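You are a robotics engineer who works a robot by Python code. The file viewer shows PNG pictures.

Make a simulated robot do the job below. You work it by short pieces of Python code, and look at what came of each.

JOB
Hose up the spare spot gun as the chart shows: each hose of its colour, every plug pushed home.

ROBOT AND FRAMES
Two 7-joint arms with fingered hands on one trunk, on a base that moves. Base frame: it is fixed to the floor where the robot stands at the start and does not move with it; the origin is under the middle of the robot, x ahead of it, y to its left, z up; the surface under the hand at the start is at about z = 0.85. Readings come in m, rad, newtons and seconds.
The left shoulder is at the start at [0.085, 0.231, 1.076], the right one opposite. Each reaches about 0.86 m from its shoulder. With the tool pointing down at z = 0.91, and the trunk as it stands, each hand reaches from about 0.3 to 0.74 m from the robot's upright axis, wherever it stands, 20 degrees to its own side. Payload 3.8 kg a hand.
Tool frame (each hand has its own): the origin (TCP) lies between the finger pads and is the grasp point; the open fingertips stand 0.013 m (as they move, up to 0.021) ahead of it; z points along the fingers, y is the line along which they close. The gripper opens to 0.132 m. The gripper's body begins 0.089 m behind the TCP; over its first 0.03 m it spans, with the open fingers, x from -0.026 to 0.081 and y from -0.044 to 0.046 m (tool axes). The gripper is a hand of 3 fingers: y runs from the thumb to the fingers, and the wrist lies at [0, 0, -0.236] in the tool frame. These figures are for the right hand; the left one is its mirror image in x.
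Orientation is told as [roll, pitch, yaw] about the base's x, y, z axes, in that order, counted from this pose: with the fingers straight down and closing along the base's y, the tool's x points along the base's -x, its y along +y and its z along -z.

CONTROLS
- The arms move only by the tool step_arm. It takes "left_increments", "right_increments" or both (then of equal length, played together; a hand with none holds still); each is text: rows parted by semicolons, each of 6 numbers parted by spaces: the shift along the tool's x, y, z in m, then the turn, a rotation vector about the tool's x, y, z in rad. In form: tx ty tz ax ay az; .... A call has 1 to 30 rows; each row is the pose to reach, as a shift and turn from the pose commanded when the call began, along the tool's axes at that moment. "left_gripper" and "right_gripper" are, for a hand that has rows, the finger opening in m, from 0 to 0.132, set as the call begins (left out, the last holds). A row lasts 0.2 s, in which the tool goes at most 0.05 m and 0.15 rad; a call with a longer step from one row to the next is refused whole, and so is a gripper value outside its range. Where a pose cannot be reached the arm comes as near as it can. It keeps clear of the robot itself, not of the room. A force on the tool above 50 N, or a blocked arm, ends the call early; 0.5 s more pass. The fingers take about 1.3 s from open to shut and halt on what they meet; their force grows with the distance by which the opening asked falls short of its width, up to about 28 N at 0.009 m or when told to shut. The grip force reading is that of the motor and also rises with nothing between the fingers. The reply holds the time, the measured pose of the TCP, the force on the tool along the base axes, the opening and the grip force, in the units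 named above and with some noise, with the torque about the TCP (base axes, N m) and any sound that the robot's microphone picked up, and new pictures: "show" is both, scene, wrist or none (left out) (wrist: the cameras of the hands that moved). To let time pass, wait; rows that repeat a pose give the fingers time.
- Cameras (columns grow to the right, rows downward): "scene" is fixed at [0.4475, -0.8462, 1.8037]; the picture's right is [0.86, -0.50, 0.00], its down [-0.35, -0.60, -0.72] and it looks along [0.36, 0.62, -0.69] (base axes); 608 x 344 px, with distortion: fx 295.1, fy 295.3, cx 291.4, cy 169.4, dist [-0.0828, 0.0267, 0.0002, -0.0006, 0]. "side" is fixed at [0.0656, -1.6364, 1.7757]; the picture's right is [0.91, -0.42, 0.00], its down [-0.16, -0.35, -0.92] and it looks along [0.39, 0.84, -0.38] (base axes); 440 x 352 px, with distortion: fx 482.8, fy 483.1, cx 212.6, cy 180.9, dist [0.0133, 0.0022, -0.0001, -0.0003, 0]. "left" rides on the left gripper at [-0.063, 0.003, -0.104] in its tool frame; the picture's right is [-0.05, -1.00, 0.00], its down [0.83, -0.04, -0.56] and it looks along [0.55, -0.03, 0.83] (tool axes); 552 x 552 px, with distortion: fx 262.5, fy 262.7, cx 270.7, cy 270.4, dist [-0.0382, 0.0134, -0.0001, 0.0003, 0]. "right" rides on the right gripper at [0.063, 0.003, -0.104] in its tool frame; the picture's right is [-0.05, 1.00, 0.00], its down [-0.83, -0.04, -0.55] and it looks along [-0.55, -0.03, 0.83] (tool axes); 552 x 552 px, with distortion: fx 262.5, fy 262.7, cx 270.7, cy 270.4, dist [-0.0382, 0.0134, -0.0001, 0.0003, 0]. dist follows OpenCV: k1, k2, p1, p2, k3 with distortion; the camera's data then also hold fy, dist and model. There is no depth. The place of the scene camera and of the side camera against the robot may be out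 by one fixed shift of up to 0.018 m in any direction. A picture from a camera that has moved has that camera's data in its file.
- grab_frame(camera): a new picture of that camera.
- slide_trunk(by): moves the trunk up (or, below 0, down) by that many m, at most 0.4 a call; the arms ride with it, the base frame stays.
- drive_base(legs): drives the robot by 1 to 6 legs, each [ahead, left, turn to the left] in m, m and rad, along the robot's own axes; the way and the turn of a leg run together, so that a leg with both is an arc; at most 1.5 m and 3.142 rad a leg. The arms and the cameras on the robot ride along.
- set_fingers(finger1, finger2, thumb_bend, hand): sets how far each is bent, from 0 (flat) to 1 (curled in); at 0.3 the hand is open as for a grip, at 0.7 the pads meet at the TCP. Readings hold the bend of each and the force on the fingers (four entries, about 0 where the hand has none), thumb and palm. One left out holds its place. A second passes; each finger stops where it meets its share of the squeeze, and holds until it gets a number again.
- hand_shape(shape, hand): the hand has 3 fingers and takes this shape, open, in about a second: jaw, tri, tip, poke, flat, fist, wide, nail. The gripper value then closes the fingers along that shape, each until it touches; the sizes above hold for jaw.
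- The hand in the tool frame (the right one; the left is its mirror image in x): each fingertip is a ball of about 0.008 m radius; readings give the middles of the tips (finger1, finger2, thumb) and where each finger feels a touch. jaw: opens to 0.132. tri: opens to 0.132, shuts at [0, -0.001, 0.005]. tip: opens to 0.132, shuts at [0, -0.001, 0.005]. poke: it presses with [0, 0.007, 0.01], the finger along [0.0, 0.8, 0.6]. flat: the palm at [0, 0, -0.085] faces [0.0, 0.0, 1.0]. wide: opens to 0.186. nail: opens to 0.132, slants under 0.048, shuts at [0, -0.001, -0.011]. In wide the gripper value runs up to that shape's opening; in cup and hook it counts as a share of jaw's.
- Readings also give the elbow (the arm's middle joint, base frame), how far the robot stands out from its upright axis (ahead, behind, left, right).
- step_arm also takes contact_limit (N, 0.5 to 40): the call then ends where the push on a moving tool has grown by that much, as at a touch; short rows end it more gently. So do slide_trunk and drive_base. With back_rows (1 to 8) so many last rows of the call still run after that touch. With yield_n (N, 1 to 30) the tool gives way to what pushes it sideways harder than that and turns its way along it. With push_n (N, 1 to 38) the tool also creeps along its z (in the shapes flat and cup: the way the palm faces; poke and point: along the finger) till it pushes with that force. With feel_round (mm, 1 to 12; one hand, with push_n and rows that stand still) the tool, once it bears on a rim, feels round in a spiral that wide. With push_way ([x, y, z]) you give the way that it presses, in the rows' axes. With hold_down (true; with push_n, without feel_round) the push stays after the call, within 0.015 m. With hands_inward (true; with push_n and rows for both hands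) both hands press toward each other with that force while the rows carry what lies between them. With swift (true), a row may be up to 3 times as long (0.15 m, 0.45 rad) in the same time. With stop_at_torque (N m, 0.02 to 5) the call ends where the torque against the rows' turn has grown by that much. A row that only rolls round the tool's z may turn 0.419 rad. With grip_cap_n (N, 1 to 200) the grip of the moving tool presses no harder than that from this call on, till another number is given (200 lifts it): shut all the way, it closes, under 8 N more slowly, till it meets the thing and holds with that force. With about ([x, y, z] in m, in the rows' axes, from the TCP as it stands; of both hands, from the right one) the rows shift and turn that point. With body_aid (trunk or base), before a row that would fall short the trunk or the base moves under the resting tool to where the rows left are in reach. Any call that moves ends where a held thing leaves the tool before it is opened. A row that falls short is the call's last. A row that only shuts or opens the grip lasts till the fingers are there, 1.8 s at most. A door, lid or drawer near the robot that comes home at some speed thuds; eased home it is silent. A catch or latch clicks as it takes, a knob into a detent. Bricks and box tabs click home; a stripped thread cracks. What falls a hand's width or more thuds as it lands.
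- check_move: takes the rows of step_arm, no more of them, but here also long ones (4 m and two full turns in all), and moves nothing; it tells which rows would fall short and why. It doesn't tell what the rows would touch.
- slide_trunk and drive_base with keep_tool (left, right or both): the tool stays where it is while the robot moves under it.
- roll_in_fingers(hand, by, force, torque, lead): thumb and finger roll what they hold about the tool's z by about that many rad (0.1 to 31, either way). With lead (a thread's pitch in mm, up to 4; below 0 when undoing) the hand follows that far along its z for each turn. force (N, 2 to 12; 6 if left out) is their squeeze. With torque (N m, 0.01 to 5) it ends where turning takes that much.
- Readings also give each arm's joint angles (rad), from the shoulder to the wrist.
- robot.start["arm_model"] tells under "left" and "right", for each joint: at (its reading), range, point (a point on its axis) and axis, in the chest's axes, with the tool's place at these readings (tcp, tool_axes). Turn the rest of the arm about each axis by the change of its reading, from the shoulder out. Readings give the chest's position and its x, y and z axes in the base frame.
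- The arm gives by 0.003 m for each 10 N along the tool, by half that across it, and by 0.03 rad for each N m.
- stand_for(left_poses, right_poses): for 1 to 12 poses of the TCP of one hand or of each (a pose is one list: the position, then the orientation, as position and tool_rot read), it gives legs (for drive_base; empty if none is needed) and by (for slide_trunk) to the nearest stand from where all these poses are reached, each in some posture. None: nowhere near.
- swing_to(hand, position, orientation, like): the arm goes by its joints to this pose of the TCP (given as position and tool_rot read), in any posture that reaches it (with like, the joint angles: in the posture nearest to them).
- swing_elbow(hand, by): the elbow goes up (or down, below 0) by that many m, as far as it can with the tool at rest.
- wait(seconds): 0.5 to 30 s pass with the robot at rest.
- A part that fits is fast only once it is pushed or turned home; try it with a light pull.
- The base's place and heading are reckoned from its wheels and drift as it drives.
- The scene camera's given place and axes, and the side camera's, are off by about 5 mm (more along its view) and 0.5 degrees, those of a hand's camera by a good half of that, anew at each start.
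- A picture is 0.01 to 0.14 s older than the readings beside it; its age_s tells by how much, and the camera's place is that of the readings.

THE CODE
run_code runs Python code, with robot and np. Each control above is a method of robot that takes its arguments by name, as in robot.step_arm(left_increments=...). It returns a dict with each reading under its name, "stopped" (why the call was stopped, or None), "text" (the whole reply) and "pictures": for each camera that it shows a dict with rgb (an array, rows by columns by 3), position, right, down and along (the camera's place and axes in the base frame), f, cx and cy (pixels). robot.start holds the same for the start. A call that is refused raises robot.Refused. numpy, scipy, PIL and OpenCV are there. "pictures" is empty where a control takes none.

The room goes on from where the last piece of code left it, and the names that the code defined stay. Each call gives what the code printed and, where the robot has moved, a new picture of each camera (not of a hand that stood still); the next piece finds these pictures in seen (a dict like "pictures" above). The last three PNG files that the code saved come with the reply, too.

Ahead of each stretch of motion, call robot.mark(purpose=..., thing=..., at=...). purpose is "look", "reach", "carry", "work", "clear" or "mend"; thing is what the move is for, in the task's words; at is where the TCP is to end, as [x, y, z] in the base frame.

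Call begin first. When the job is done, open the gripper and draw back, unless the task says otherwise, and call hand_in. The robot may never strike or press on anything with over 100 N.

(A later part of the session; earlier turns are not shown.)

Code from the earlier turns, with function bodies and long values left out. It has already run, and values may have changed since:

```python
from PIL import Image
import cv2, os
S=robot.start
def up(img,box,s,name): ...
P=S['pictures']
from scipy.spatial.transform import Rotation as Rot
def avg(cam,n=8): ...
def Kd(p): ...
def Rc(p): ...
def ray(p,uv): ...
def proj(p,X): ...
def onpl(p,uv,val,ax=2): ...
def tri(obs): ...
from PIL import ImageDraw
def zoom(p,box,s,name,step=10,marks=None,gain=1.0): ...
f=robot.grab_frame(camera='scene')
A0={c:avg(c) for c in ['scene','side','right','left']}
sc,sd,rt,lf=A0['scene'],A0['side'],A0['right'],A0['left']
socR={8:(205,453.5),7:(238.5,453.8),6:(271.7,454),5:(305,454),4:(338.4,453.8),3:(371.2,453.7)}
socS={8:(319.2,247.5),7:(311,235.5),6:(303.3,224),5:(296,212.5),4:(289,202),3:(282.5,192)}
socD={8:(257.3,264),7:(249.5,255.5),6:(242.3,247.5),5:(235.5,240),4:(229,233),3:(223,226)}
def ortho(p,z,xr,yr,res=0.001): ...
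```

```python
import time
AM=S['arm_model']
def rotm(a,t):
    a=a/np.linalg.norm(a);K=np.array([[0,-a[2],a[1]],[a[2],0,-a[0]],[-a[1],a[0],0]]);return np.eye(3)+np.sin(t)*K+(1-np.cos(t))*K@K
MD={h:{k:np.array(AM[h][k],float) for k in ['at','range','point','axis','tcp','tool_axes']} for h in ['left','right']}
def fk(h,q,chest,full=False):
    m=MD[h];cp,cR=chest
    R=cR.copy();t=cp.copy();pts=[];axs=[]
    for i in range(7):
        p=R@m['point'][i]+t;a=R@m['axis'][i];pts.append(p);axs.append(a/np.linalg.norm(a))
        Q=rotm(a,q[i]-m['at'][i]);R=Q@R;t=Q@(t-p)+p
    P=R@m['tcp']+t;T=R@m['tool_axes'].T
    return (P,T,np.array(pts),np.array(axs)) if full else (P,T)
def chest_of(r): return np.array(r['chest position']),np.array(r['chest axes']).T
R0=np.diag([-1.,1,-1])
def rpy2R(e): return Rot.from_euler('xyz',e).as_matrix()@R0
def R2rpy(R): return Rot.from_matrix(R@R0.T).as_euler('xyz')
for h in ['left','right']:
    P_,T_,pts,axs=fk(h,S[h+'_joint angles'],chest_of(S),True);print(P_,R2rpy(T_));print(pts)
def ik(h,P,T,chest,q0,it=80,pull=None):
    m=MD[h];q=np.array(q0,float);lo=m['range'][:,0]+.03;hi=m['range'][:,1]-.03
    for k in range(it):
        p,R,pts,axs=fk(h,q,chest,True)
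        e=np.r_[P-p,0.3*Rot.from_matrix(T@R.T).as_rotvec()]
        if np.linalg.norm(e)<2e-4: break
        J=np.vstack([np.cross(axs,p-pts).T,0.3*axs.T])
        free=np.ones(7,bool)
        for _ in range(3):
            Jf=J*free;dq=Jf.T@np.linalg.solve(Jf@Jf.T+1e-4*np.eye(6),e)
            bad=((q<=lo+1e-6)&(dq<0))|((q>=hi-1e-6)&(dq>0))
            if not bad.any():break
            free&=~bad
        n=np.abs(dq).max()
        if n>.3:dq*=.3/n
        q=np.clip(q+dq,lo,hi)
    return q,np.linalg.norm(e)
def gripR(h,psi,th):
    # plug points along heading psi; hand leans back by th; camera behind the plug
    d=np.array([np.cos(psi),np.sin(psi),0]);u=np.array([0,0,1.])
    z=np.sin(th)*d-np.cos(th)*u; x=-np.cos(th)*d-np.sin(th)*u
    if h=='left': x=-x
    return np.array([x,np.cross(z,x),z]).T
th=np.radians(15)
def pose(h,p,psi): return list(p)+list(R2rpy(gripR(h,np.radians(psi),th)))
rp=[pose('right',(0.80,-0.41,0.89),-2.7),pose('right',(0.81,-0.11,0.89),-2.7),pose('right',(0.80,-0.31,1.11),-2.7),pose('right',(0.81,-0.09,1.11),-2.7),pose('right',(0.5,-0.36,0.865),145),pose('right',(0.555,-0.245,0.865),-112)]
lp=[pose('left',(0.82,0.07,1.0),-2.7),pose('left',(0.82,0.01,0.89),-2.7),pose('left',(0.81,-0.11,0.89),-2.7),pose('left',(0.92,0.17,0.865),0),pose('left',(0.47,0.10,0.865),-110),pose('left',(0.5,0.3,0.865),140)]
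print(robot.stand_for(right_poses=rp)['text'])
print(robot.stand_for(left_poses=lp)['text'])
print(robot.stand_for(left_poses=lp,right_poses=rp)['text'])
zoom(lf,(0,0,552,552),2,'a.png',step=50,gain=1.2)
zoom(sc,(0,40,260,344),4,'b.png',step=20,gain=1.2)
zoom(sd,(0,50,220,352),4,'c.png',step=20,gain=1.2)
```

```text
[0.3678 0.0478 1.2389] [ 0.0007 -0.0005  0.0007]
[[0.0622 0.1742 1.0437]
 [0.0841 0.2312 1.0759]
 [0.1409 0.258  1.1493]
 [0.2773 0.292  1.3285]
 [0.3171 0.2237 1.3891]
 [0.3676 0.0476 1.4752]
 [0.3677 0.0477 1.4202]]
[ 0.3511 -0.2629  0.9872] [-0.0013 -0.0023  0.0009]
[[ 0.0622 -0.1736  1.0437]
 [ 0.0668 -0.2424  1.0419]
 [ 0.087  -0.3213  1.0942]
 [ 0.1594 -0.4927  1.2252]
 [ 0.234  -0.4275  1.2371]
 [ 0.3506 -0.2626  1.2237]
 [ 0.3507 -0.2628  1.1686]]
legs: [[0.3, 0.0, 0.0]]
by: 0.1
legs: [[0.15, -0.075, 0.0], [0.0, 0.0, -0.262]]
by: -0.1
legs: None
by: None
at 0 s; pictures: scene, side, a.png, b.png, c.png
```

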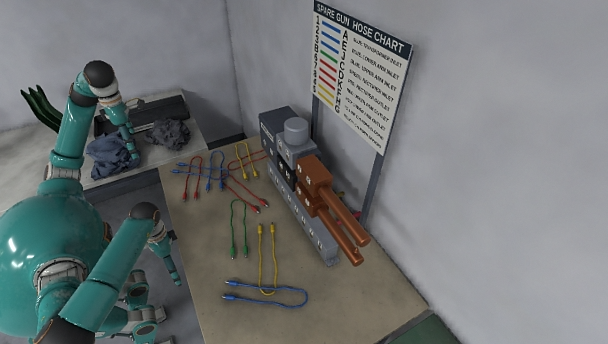

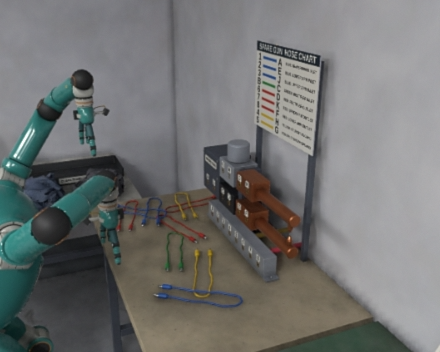

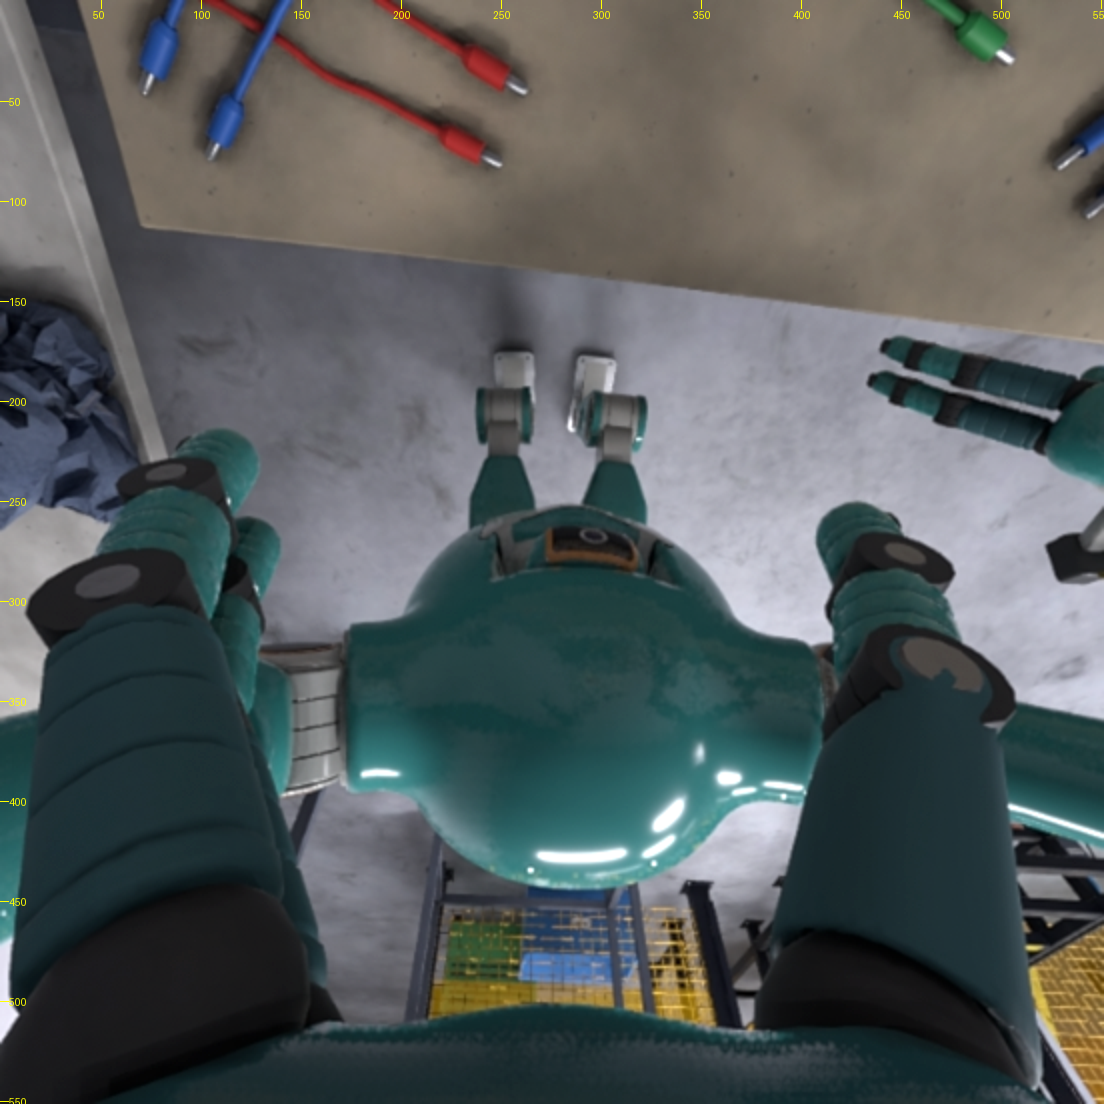

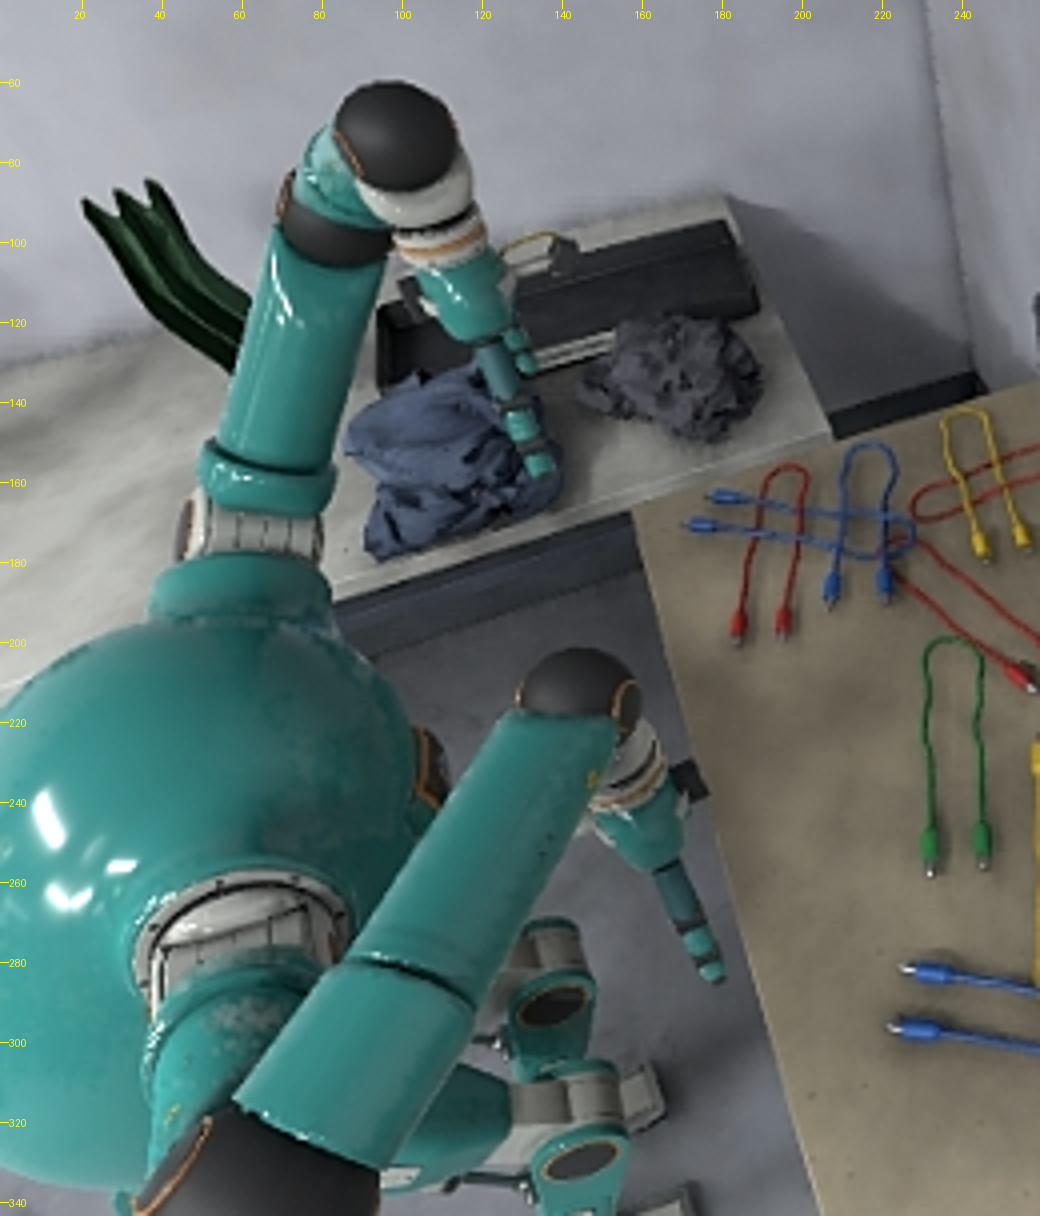

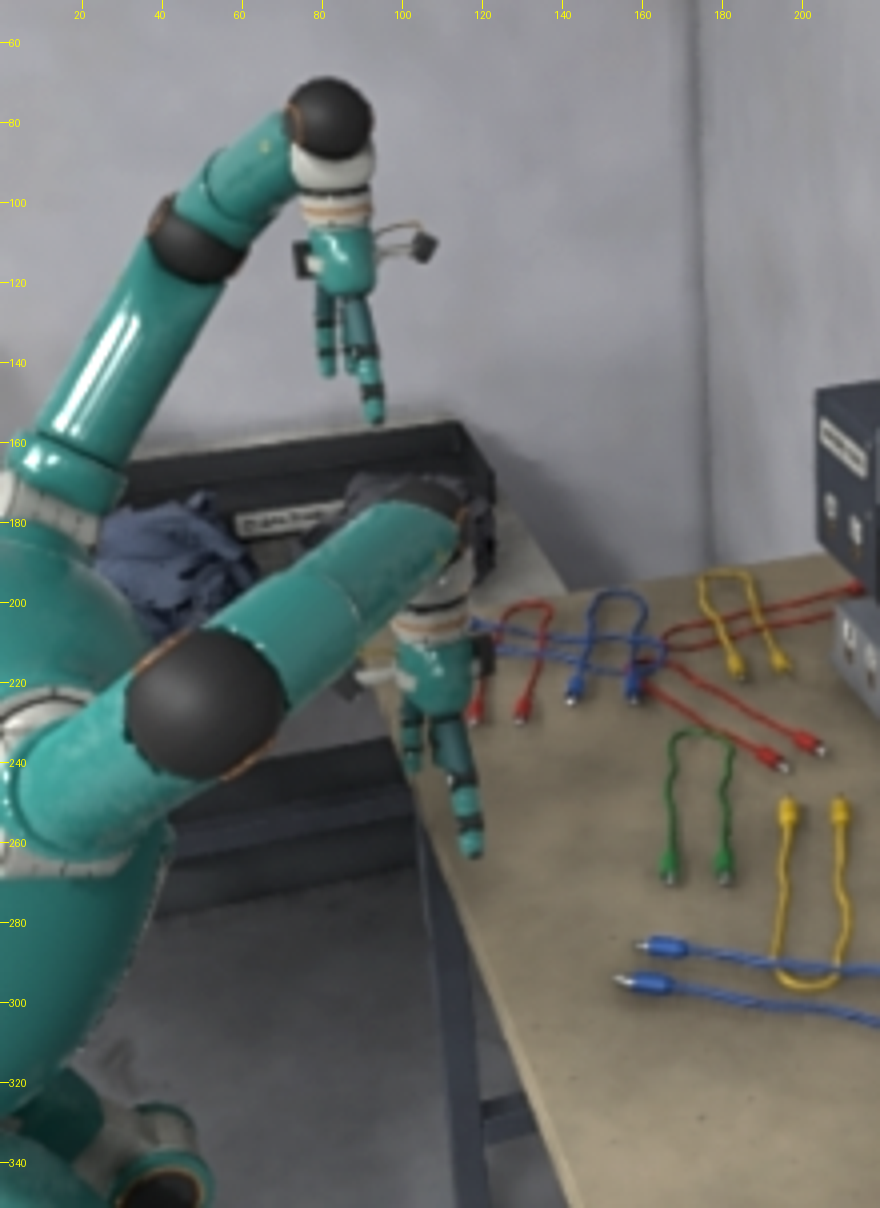

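```python
for uv in [(41,260),(37,280),(30,300),(20,315),(8,325),(50,343),(38,225),(30,200)]:
    print('side',uv,onpl(sd,uv,0.0,1))
print('knee R',tri([(sc,(146,322)),(lf,(307,209))]),'knee L',tri([(sc,(138,284)),(lf,(252,207))]))
print('face',tri([(sc,(108,232)),(lf,(295,268))]))
for uv in [(71,113),(300,141),(545,170)]: print('edge',onpl(lf,uv,0.85))
for uv in [(243,35),(231,72),(79,23),(114,60),(491,20)]: print('plug',onpl(lf,uv,0.859),onpl(lf,uv,0.854))
print(tri([(lf,(491,20)),(rt,(296,335.5))]))
rng=np.random.default_rng(0)
def sols(h,P,T,chest,n=12):
    m=MD[h];out=[]
    for i in range(n):
        q0=rng.uniform(m['range'][:,0],m['range'][:,1])
        q,e=ik(h,np.array(P),T,chest,q0,it=60)
        if e<1e-3: out.append(q)
    return out
ch0=chest_of(S)
def chs(dx,dy,dz=0,yaw=0):
    Q=rotm(np.array([0,0,1.]),yaw); return (Q@ch0[0]+np.array([dx,dy,dz]),Q@ch0[1])
t0=time.time()
for dx in [0.12,0.17,0.22]:
  for dz in [0,0.1]:
    s=''
    for h,p in [('right',(0.80,-0.41,0.89)),('right',(0.81,-0.11,0.89)),('right',(0.815,0.01,0.89)),('right',(0.82,0.07,1.0)),('right',(0.80,-0.31,1.11)),('right',(0.81,-0.09,1.11)),('left',(0.82,0.07,1.0)),('left',(0.81,-0.11,0.89)),('left',(0.92,0.17,0.865))]:
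        s+=' %d'%len(sols(h,p,gripR(h,-0.047,np.radians(15)),chs(dx,0,dz),8))
    print(dx,dz,s,time.time()-t0)
```

```text
side (41, 260) [0.1408 0.     0.8366]
side (37, 280) [0.1166 0.     0.7576]
side (30, 300) [0.0818 0.     0.6801]
side (20, 315) [0.0395 0.     0.6263]
side (8, 325) [-0.0063 -0.      0.5965]
side (50, 343) [0.1267 0.     0.4635]
side (38, 225) [0.1489 0.     0.9778]
side (30, 200) [0.1358 0.     1.0774]
knee R (array([ 0.09  , -0.108 ,  0.3842]), [array([-1.7,  0.3]), array([ 0.5, -1.9])]) knee L (array([0.0911, 0.0999, 0.389 ]), [array([-2.1,  0.2]), array([ 0.6, -2.5])])
face (array([ 0.1701, -0.01  ,  0.9333]), [array([-0.8, -0.1]), array([ 0.4, -1.3])])
edge [0.3976 0.3765 0.85  ]
edge [ 0.3724 -0.0038  0.85  ]
edge [ 0.3512 -0.4601  0.85  ]
plug [0.5058 0.0924 0.859 ] [0.5066 0.0928 0.854 ]
plug [0.4625 0.1105 0.859 ] [0.4628 0.1111 0.854 ]
plug [0.5078 0.3196 0.859 ] [0.5085 0.3224 0.854 ]
plug [0.4694 0.2823 0.859 ] [0.4698 0.2847 0.854 ]
plug [ 0.5395 -0.2492  0.859 ] [ 0.5406 -0.2522  0.854 ]
(array([ 0.5369, -0.2426,  0.8685]), [array([-0.7,  0.5]), array([-0.4,  0.5])])
0.12 0  3 2 5 0 2 5 6 0 0 4.226794004440308
0.12 0.1  3 2 7 0 3 2 4 0 0 8.14888072013855
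0.17 0  5 4 4 3 2 2 5 2 5 11.437230348587036
0.17 0.1  4 3 3 4 3 2 4 3 4 14.99618148803711
0.22 0  5 2 3 2 6 1 3 1 2 18.94767189025879
0.22 0.1  7 4 2 3 6 3 4 6 4 22.31088948249817
at 0 s; pictures: none, as the robot has not moved
```

```python
def pose(h,p,psi,thd=15): return list(map(float,p))+list(map(float,R2rpy(gripR(h,np.radians(psi),np.radians(thd)))))
for h,p,psi in [('right',(0.80,-0.41,0.89),-2.7),('right',(0.81,-0.11,0.89),-2.7),('right',(0.815,0.01,0.89),-2.7),('right',(0.82,0.07,1.0),-2.7),('right',(0.80,-0.31,1.0),-2.7),('right',(0.80,-0.31,1.11),-2.7),('right',(0.81,-0.09,1.11),-2.7),('left',(0.82,0.07,1.0),-2.7),('left',(0.81,-0.11,0.89),-2.7),('left',(0.81,-0.09,1.11),-2.7),('left',(0.92,0.17,0.865),0)]:
    for t in [15,25]:
        print(h,p,t,robot.stand_for(**{h+'_poses':[pose(h,p,psi,t)]})['text'].replace('\n',' '))
def rows_str(rows): return ';'.join(' '.join('%.5f'%v for v in r) for r in rows)
def rel(P0,T0,P,T): return np.r_[T0.T@(np.array(P)-P0),Rot.from_matrix(T0.T@T).as_rotvec()]
P0=np.array(S['right_position']);T0=rpy2R(S['right_tool_rot'])
for p in [(0.80-.17,-0.31,1.11),(0.81-.17,-0.09,1.11),(0.81-.17,-0.11,0.89),(0.815-.17,0.01,0.89),(0.82-.17,0.07,1.0)]:
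    print(p,robot.check_move(right_increments=rows_str([rel(P0,T0,p,gripR('right',-0.047,np.radians(15)))]))['text'])
```

```text
right (0.8, -0.41, 0.89) 15 legs: [[0.225, 0.0, 0.0]] by: 0.0
right (0.8, -0.41, 0.89) 25 legs: [[0.15, -0.075, 0.0]] by: 0.0
right (0.81, -0.11, 0.89) 15 legs: [[0.225, 0.0, 0.0]] by: 0.0
right (0.81, -0.11, 0.89) 25 legs: [[0.15, 0.075, 0.0]] by: 0.0
right (0.815, 0.01, 0.89) 15 legs: [[0.225, 0.075, 0.0]] by: 0.0
right (0.815, 0.01, 0.89) 25 legs: [[0.225, 0.0, 0.0]] by: 0.0
right (0.82, 0.07, 1.0) 15 legs: [[0.225, 0.075, 0.0], [0.0, 0.0, 0.262]] by: 0.0
right (0.82, 0.07, 1.0) 25 legs: [[0.15, 0.15, 0.0], [0.0, 0.0, 0.262]] by: 0.0
right (0.8, -0.31, 1.0) 15 legs: [[0.225, 0.0, 0.0]] by: 0.0
right (0.8, -0.31, 1.0) 25 legs: [[0.225, 0.0, 0.0]] by: 0.0
right (0.8, -0.31, 1.11) 15 legs: [[0.225, 0.0, 0.0], [0.0, 0.0, 0.262]] by: 0.0
right (0.8, -0.31, 1.11) 25 legs: [[0.225, 0.0, 0.0]] by: 0.0
right (0.81, -0.09, 1.11) 15 legs: [[0.225, 0.075, 0.0], [0.0, 0.0, 0.262]] by: 0.0
right (0.81, -0.09, 1.11) 25 legs: [[0.225, 0.075, 0.0]] by: 0.1
left (0.82, 0.07, 1.0) 15 legs: [[0.225, -0.075, 0.0]] by: 0.0
left (0.82, 0.07, 1.0) 25 legs: [[0.225, 0.0, 0.0]] by: 0.0
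left (0.81, -0.11, 0.89) 15 legs: [[0.225, -0.15, 0.0]] by: 0.0
left (0.81, -0.11, 0.89) 25 legs: [[0.225, -0.075, 0.0]] by: 0.0
left (0.81, -0.09, 1.11) 15 legs: [[0.3, -0.075, 0.0]] by: 0.1
left (0.81, -0.09, 1.11) 25 legs: [[0.225, -0.15, 0.0]] by: 0.0
left (0.92, 0.17, 0.865) 15 legs: [[0.225, 0.0, 0.0], [0.0, 0.0, -0.262]] by: 0.0
left (0.92, 0.17, 0.865) 25 legs: [[0.225, 0.0, 0.0], [0.0, 0.0, -0.262]] by: 0.0
(0.63, -0.31, 1.11) right hand would fall short: row 1 (row 1: joint 2 at its end (1 is at the shoulder); short by 0.036 m and 0.035 rad; another posture of the arm reaches the last pose; with body_aid the robot looks for a place from which the rows are in reach)
right fingertips at the last pose, as now bent (base frame): [[0.624, -0.235, 1.101], [0.647, -0.236, 1.108], [0.628, -0.384, 1.106]]
(0.64, -0.09, 1.11) right hand would fall short: row 1 (row 1: joint 2 at its end (1 is at the shoulder); short by 0.178 m and 0.14 rad; another posture of the arm reaches the last pose; with body_aid the robot looks for a place from which the rows are in reach)
right fingertips at the last pose, as now bent (base frame): [[0.634, -0.015, 1.101], [0.657, -0.016, 1.108], [0.638, -0.164, 1.106]]
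(0.64, -0.11, 0.89) right hand would fall short: row 1 (row 1: joint 2 at its end (1 is at the shoulder); short by 0.146 m and 0.105 rad; another posture of the arm reaches the last pose; with body_aid the robot looks for a place from which the rows are in reach)
right fingertips at the last pose, as now bent (base frame): [[0.634, -0.035, 0.881], [0.657, -0.036, 0.888], [0.638, -0.185, 0.886]]
(0.6449999999999999, 0.01, 0.89) right hand would fall short: row 1 (row 1: joint 2 at its end (1 is at the shoulder); short by 0.245 m and 0.157 rad; another posture of the arm reaches the last pose; with body_aid the robot looks for a place from which the rows are in reach)
right fingertips at the last pose, as now bent (base frame): [[0.639, 0.085, 0.881], [0.662, 0.084, 0.888], [0.643, -0.065, 0.886]]
(0.6499999999999999, 0.07, 1.0) right hand would fall short: row 1 (row 1: joint 2 at its end (1 is at the shoulder); short by 0.292 m and 0.157 rad; another posture of the arm reaches the last pose; with body_aid the robot looks for a place from which the rows are in reach)
right fingertips at the last pose, as now bent (base frame): [[0.644, 0.145, 0.991], [0.667, 0.144, 0.998], [0.648, -0.005, 0.995]]
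at 0 s; pictures: scene, side
```

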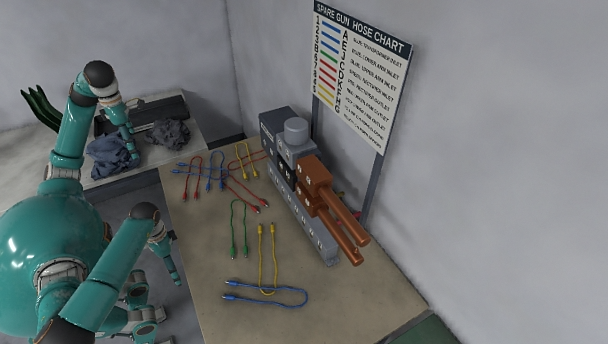

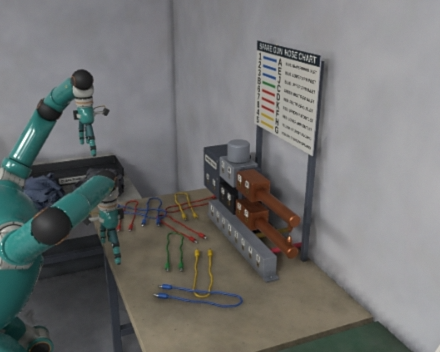

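```python
for q4 in [0.035,0.2,0.4,0.6,0.8,1.0]:
    q=MD['right']['at'].copy();q[3]=q4
    _,_,pts,_=fk('right',q,ch0,True);print(q4,np.linalg.norm(pts[5]-pts[1]))
def gripR(h,psi,th,roll=0.):
    d=np.array([np.cos(psi),np.sin(psi),0]);u=np.array([0,0,1.])
    z=np.sin(th)*d-np.cos(th)*u; x=-np.cos(th)*d-np.sin(th)*u
    if h=='left': x=-x
    return rotm(d,roll)@np.array([x,np.cross(z,x),z]).T
from scipy.optimize import minimize
def best(h,P,T,chest,q0):
    m=MD[h];lo,hi=m['range'].T;mid=(lo+hi)/2;half=(hi-lo)/2
    q,e=ik(h,np.array(P),T,chest,q0)
    if e>1e-3: return q,e
    for k in range(25):
        p,R,pts,axs=fk(h,q,chest,True)
        J=np.vstack([np.cross(axs,p-pts).T,0.3*axs.T]);n=np.linalg.svd(J)[2][-1]
        g=-(1/(hi-q)**2-1/(q-lo)**2)
        s=np.clip(0.03*(g@n),-.15,.15)
        if abs(s)<.003:break
        q2,e2=ik(h,np.array(P),T,chest,q+s*n,it=10)
        if e2>1e-3:break
        q,e=q2,e2
    return q,e
D=np.radians
c=chs(0.17,-0.05)
seeds={'rightA+':[2.3,.5,-1.5,1.0,-.7,1.5,0],'rightA-':[2.3,.5,-1.5,1.0,2.2,-1.5,0]}
for nm,sd_ in seeds.items():
  print(nm)
  for p,psi in [((0.80,-0.41,0.89),-2.7),((0.81,-0.23,0.89),-2.7),((0.81,-0.11,0.89),-2.7),((0.80,-0.31,1.11),-2.7),((0.81,-0.09,1.11),-2.7),((0.73,-0.228,.865),63),((.5,-.36,.865),145),((.555,-.245,.865),-112),((.755,-.09,.865),-75),((.51,.09,.865),-110)]:
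    q,e=best('right',p,gripR('right',D(psi),D(15)),c,sd_);print(p,psi,q.round(2),round(e,4),fk('right',q,c,True)[2][3].round(2))
for nm,sd_ in {'leftA+':[2.3,.5,-1.5,1.0,-.7,1.5,2.5],'leftA+n':[2.3,.5,-1.5,1.0,-.7,1.5,-2.5],'leftA-':[2.3,.5,-1.5,1.0,2.2,-1.5,0]}.items():
  print(nm)
  for p,psi in [((0.82,0.01,0.89),-2.7),((0.81,-0.11,0.89),-2.7),((0.82,0.07,1.0),-2.7),((0.79,0.075,.865),-100),((.5,.3,.865),140),((.6,.1,.865),-110),((.92,.17,.865),0)]:
    q,e=best('left',p,gripR('left',D(psi),D(15)),c,sd_);print(p,psi,q.round(2),round(e,4),fk('left',q,c,True)[2][3].round(2))
```

```text
0.035 0.620957046312126
0.2 0.6228309452723663
0.4 0.6194321354962141
0.6 0.6098541079043425
0.8 0.5941930422220162
1.0 0.5726062709800148
rightA+
(0.8, -0.41, 0.89) -2.7 [ 2.01  1.42 -1.43  1.49 -1.51  1.32  2.15] 0.0 [ 0.47 -0.53  1.12]
(0.81, -0.23, 0.89) -2.7 [ 2.18  1.08 -1.56  1.5  -1.53  1.32  2.53] 0.0001 [ 0.54 -0.44  1.14]
(0.81, -0.11, 0.89) -2.7 [ 2.32  0.78 -1.69  1.35 -1.44  1.28  2.67] 0.0 [ 0.57 -0.34  1.16]
(0.8, -0.31, 1.11) -2.7 [ 2.57  1.16 -1.59  1.17 -1.3   1.69  2.17] 0.0001 [ 0.49 -0.44  1.23]
(0.81, -0.09, 1.11) -2.7 [ 2.62  0.62 -1.61  0.83 -1.24  1.67  2.38] 0.0 [ 0.53 -0.27  1.24]
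(0.73, -0.228, 0.865) 63 [ 2.    1.29 -1.4   1.76 -1.36  1.23  1.37] 0.0 [ 0.5  -0.5   1.11]
(0.5, -0.36, 0.865) 145 [ 1.59  1.89 -1.06  2.28 -1.1   1.44 -0.18] 0.0002 [ 0.33 -0.59  1.14]
(0.555, -0.245, 0.865) -112 [ 2.28  1.22 -1.64  2.21 -1.3   1.57 -1.34] 0.0001 [ 0.51 -0.47  1.16]
(0.755, -0.09, 0.865) -75 [ 2.33  0.57 -1.74  1.23 -1.34  1.53 -2.31] 0.0001 [ 0.57 -0.27  1.15]
(0.51, 0.09, 0.865) -110 [ 2.45  0.18 -1.57  1.42 -1.09  1.55 -1.11] 0.0002 [ 0.54 -0.14  1.16]
rightA-
(0.8, -0.41, 0.89) -2.7 [ 1.89  1.41 -1.26  1.49  1.57 -1.38 -0.99] 0.0 [ 0.47 -0.53  1.11]
(0.81, -0.23, 0.89) -2.7 [ 2.08  1.07 -1.39  1.5   1.53 -1.41 -0.61] 0.0001 [ 0.54 -0.44  1.11]
(0.81, -0.11, 0.89) -2.7 [ 2.16  0.78 -1.43  1.35  1.53 -1.43 -0.46] 0.0001 [ 0.57 -0.35  1.12]
(0.8, -0.31, 1.11) -2.7 [ 2.54  1.16 -1.54  1.17  1.81 -1.71 -0.97] 0.0 [ 0.5  -0.44  1.23]
(0.81, -0.09, 1.11) -2.7 [ 2.59  0.62 -1.53  0.83  1.84 -1.7  -0.76] 0.0 [ 0.54 -0.27  1.24]
(0.73, -0.228, 0.865) 63 [ 1.85  1.26 -1.19  1.75  1.7  -1.34 -1.75] 0.0001 [ 0.5  -0.5   1.08]
(0.5, -0.36, 0.865) 145 [ 0.81  1.35  0.06  2.29  1.88 -1.98 -2.97] 0.022 [ 0.37 -0.58  0.98]
(0.555, -0.245, 0.865) -112 [ 2.29  1.22 -1.66  2.21  1.84 -1.56  1.8 ] 0.0002 [ 0.51 -0.47  1.17]
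(0.755, -0.09, 0.865) -75 [ 2.31  0.57 -1.69  1.23  1.76 -1.56  0.83] 0.0002 [ 0.58 -0.28  1.14]
(0.51, 0.09, 0.865) -110 [ 2.43  0.18 -1.55  1.42  2.03 -1.57  2.04] 0.0001 [ 0.54 -0.15  1.15]
leftA+
(0.82, 0.01, 0.89) -2.7 [ 2.24  0.78 -1.57  1.31 -1.5   1.32  2.54] 0.0001 [0.57 0.24 1.14]
(0.81, -0.11, 0.89) -2.7 [ 2.32  0.44 -1.63  1.02 -1.42  1.32  2.59] 0.0 [0.57 0.13 1.14]
(0.82, 0.07, 1.0) -2.7 [ 2.39  0.92 -1.54  1.27 -1.38  1.49  2.38] 0.0001 [0.55 0.28 1.19]
(0.79, 0.075, 0.865) -100 [ 2.06  0.95 -1.43  1.22 -1.19  1.4   0.52] 0.0 [0.56 0.31 1.1 ]
(0.5, 0.3, 0.865) 140 [ 0.09  2.54 -0.56  2.48  0.31 -0.13  2.97] 0.1913 [0.36 0.39 1.26]
(0.6, 0.1, 0.865) -110 [ 1.89  1.36 -1.24  2.09 -1.26  1.34  0.8 ] 0.0001 [0.48 0.42 1.1 ]
(0.92, 0.17, 0.865) 0 [ 2.1   0.8  -1.53  0.76 -1.45  1.3   2.  ] 0.0001 [0.57 0.26 1.1 ]
leftA+n
(0.82, 0.01, 0.89) -2.7 [ 2.81  0.59 -2.54  1.81 -1.59  0.45 -2.97] 0.1036 [0.51 0.17 1.28]
(0.81, -0.11, 0.89) -2.7 [ 2.6   0.83 -1.91  1.57 -1.71  1.08 -2.97] 0.2465 [0.53 0.24 1.23]
(0.82, 0.07, 1.0) -2.7 [ 2.94  0.82 -2.48  1.93 -1.67  0.62 -2.97] 0.1458 [0.47 0.24 1.31]
(0.79, 0.075, 0.865) -100 [ 2.1   0.44 -2.54  0.06 -2.83 -1.77 -2.97] 0.1646 [0.59 0.17 1.05]
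(0.5, 0.3, 0.865) 140 [ 1.87  1.81 -1.33  2.34 -1.31  1.66 -1.31] 0.0 [0.35 0.49 1.14]
(0.6, 0.1, 0.865) -110 [ 2.03  1.38 -1.41  2.1  -1.22  1.26  0.78] 0.0001 [0.48 0.42 1.12]
(0.92, 0.17, 0.865) 0 [ 2.57  0.86 -2.54  1.64 -1.94  0.45 -2.97] 0.1429 [0.54 0.27 1.21]
leftA-
(0.82, 0.01, 0.89) -2.7 [ 2.15  0.77 -1.41  1.31  1.53 -1.42 -0.6 ] 0.0001 [0.57 0.25 1.11]
(0.81, -0.11, 0.89) -2.7 [ 2.22  0.44 -1.41  1.02  1.52 -1.44 -0.54] 0.0001 [0.58 0.14 1.11]
(0.82, 0.07, 1.0) -2.7 [ 2.33  0.92 -1.43  1.27  1.69 -1.54 -0.75] 0.0001 [0.55 0.28 1.18]
(0.79, 0.075, 0.865) -100 [ 1.94  0.92 -1.2   1.22  1.8  -1.51 -2.59] 0.0001 [0.56 0.31 1.07]
(0.5, 0.3, 0.865) 140 [ 1.88  1.81 -1.34  2.34  1.83 -1.66  1.83] 0.0 [0.35 0.49 1.14]
(0.6, 0.1, 0.865) -110 [ 1.77  1.33 -1.08  2.09  1.85 -1.42 -2.32] 0.0001 [0.48 0.42 1.08]
(0.92, 0.17, 0.865) 0 [ 2.02  0.78 -1.3   0.76  1.5  -1.38 -1.14] 0.0 [0.58 0.26 1.08]
at 0 s; pictures: none, as the robot has not moved
```

```python
LOG=[]
def keep(r):
    global last
    last=r; LOG.append({k:v for k,v in r.items() if k!='pictures'}); return r
robot.mark(purpose='reach',thing='hoses on the bench',at=[0.51,-0.31,0.99])
r=keep(robot.drive_base(legs=[[0.16,-0.05,0]]))
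print(r['text'])
```

```text
time: 1.8
left_position: [0.5269, -0.0024, 1.2399]
left_tool_rot: [-0.003, 0.0, 0.003]
left_wrist_force: [-0.8, -0.2, -1.1]
left_wrist_torque: [0.01, 0.01, 0.01]
left_width: 0.1319
left_gripper_force: 0.1
left_shape: jaw
left_bend: [0.3, 0.3, 0.3]
left_finger forces: [0.0, 0.0, 0.0, 0.1, 0.0, 0.1]
left_fingertips: [[-0.0121, 0.0741, 0.0046], [0.0125, 0.0736, 0.006], [-0.0001, -0.0747, 0.0031]]
left_joint angles: [2.96, 0.876, -1.45, 1.339, -0.721, 2.011, -0.279]
left_elbow: [0.4364, 0.2441, 1.3293]
right_position: [0.5105, -0.3131, 0.9866]
right_tool_rot: [0.0, 0.0, 0.002]
right_wrist_force: [0.0, -0.3, 0.0]
right_wrist_torque: [-0.03, 0.0, 0.0]
right_width: 0.1319
right_gripper_force: 0.0
right_shape: jaw
right_bend: [0.3, 0.3, 0.3]
right_finger forces: [0.1, 0.1, 0.1, 0.0, 0.1, 0.0]
right_fingertips: [[0.0132, 0.0739, 0.0047], [-0.0119, 0.0738, 0.0054], [-0.0005, -0.0753, 0.0034]]
right_joint angles: [0.243, 2.194, 0.686, 2.189, 2.234, -1.503, -0.616]
right_elbow: [0.3159, -0.5441, 1.2268]
trunk travel left (down, up): [-0.355, 0.127]
robot x, y, heading: [0.1573, -0.0504, 0.003]
stands out: [0.457, 0.28, 0.359, 0.57]
chest position: [0.2043, -0.0503, 1.0528]
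chest axes: [[0.8769, 0.0013, -0.4806], [-0.0014, 1.0, 0.0003], [0.4806, 0.0004, 0.8769]]
at 2 s; pictures: scene, right, left, side
```

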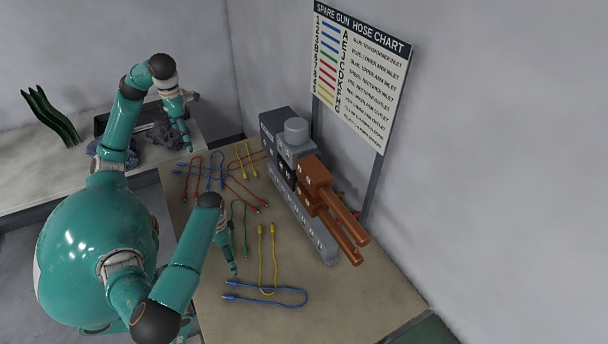

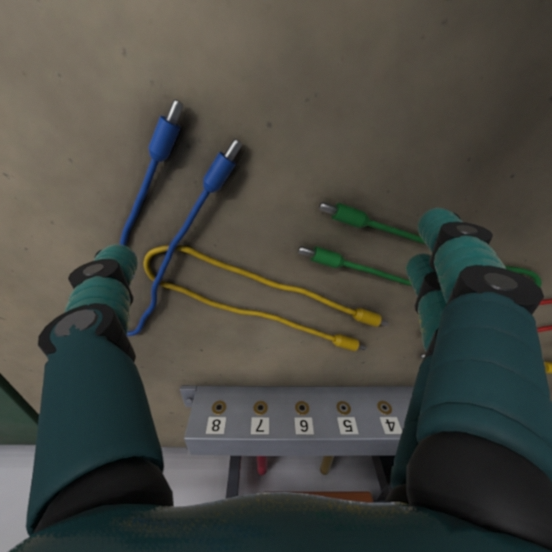

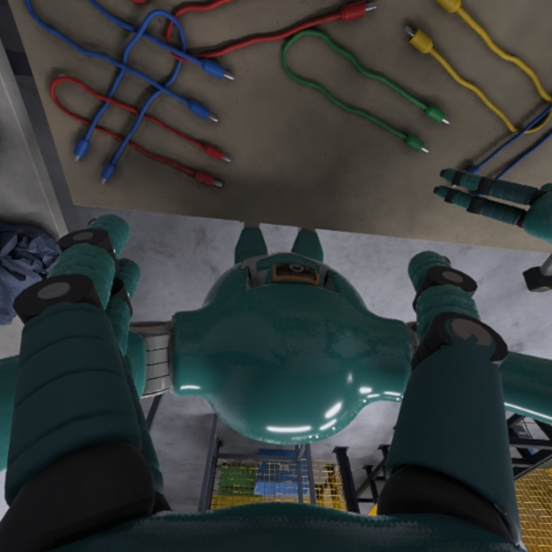

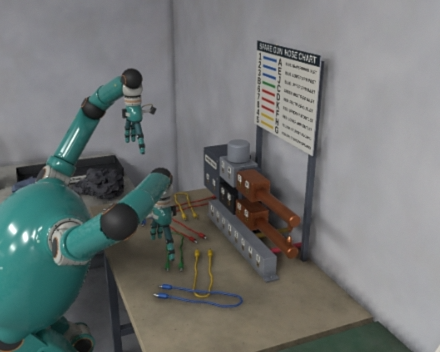

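```python
A1={c:avg(c,10) for c in ['right','left']}
for c in A1: A1[c]['r']=last
zoom(A1['right'],(135,90,255,210),9,'a.png',step=10,gain=1.4)
zoom(A1['left'],(20,0,260,200),5,'b.png',step=20,gain=1.5)
zoom(A1['right'],(180,290,420,460),5,'c.png',step=10,gain=1.4)
p=A1['right'];print(p['position'],p['along'])
```

```text
[ 0.4474 -0.309   1.0916] [ 0.5543 -0.0275 -0.8319]
at 2 s; pictures: a.png, b.png, c.png
```

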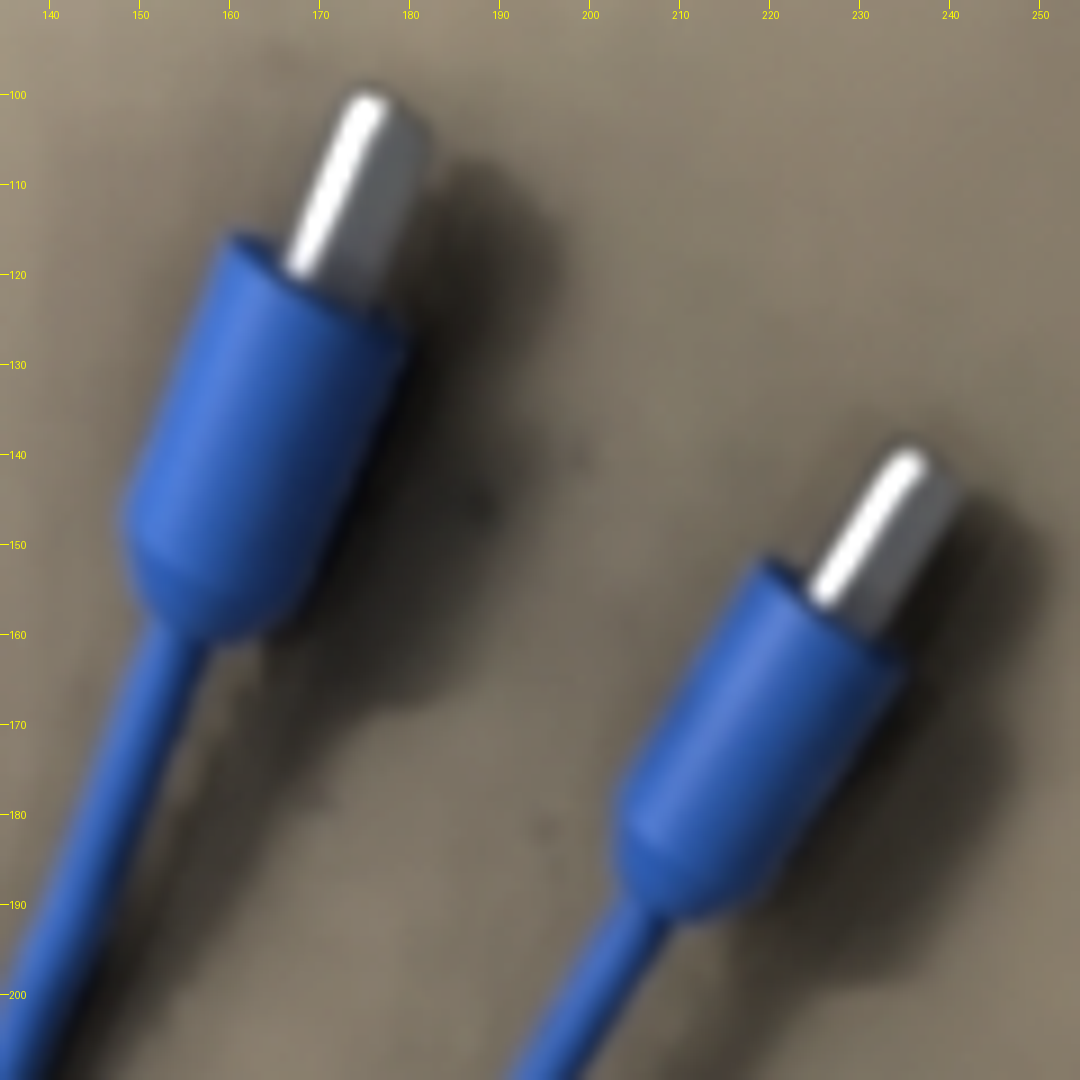

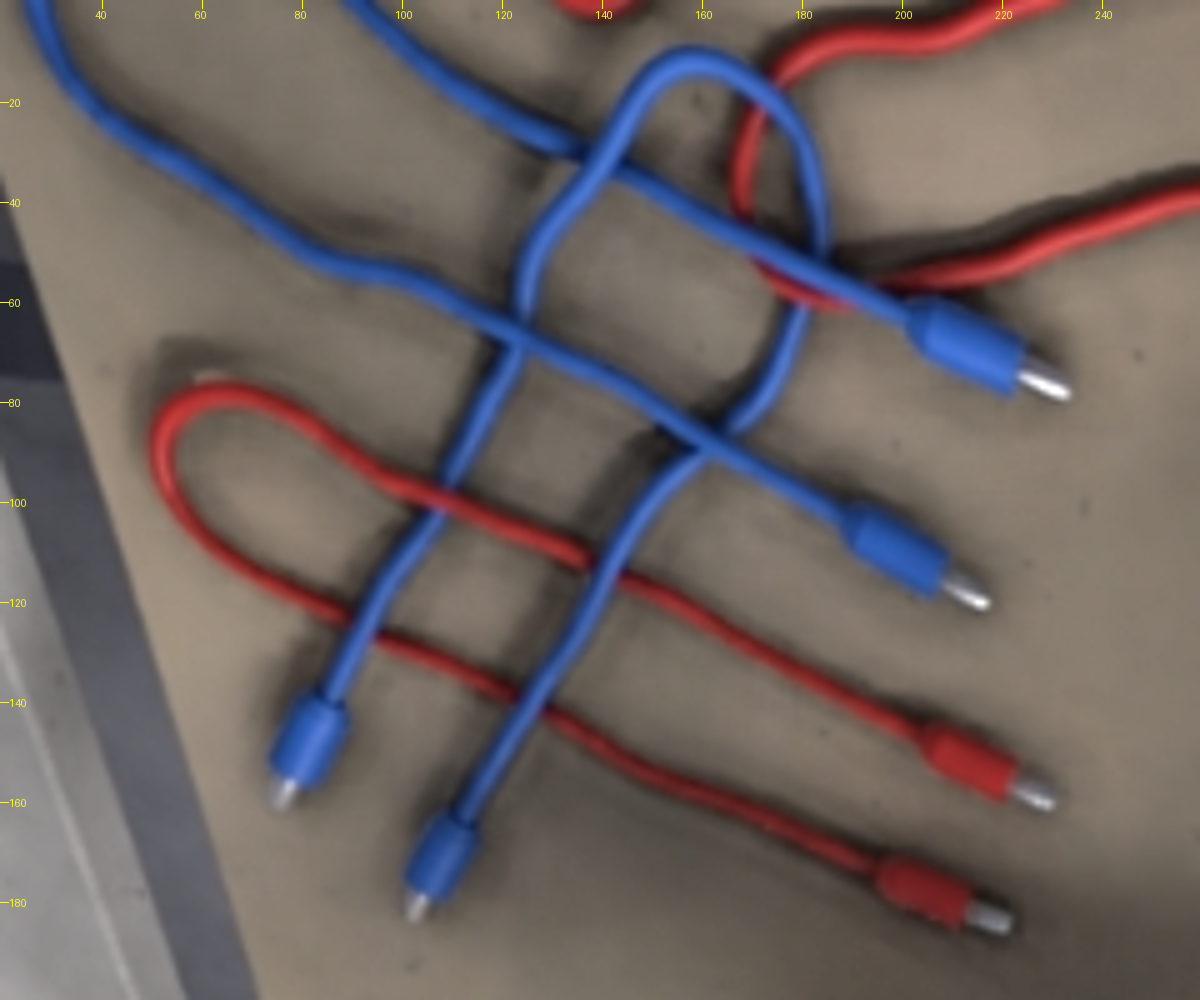

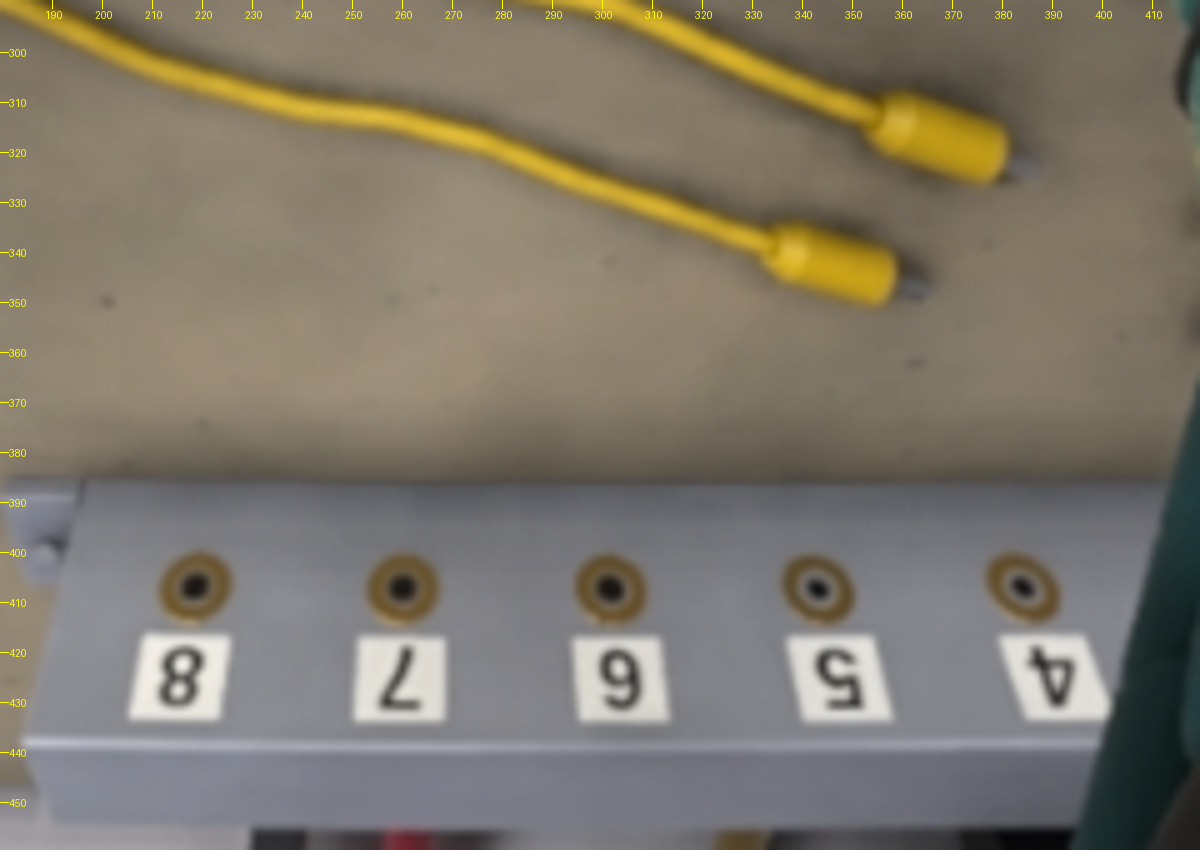

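```python
pr,pl=A1['right'],A1['left']
zoom(pl,(390,0,500,180),6,'a.png',step=10,gain=1.5)
zoom(pr,(290,190,400,340),7,'b.png',step=10,gain=1.5)
for z in [0.86,0.868]:
    f=lambda uv:onpl(pr,uv,z)
    a,b,c,d,e,g=f((159.7,115.3)),f((180.3,126.3)),f((148,147)),f((167.5,157.5)),f((178,100.5)),f((155,160))
    sh=(a+b)/2
    print(z,'w',np.linalg.norm(a-b),np.linalg.norm(c-d),'cyl',np.linalg.norm(sh-(c+d)/2),'pin',np.linalg.norm(e-sh),'all',np.linalg.norm(g-sh),'pin d',np.linalg.norm(f((169,109))-f((179.5,114))),'hose',np.linalg.norm(f((145.5,174))-f((152,177))))
```

```text
0.86 w 0.01649040915892476 0.01654935787419564 cyl 0.027107784700450853 pin 0.015968144800327023 all 0.034175967893613886 pin d 0.00816680093469527 hose 0.0056580823526416945
0.868 w 0.01592079226224347 0.015977704752461817 cyl 0.026171419080400805 pin 0.015416568123286309 all 0.03299545086792775 pin d 0.007884700729697134 hose 0.005462639093483086
at 2 s; pictures: a.png, b.png
```

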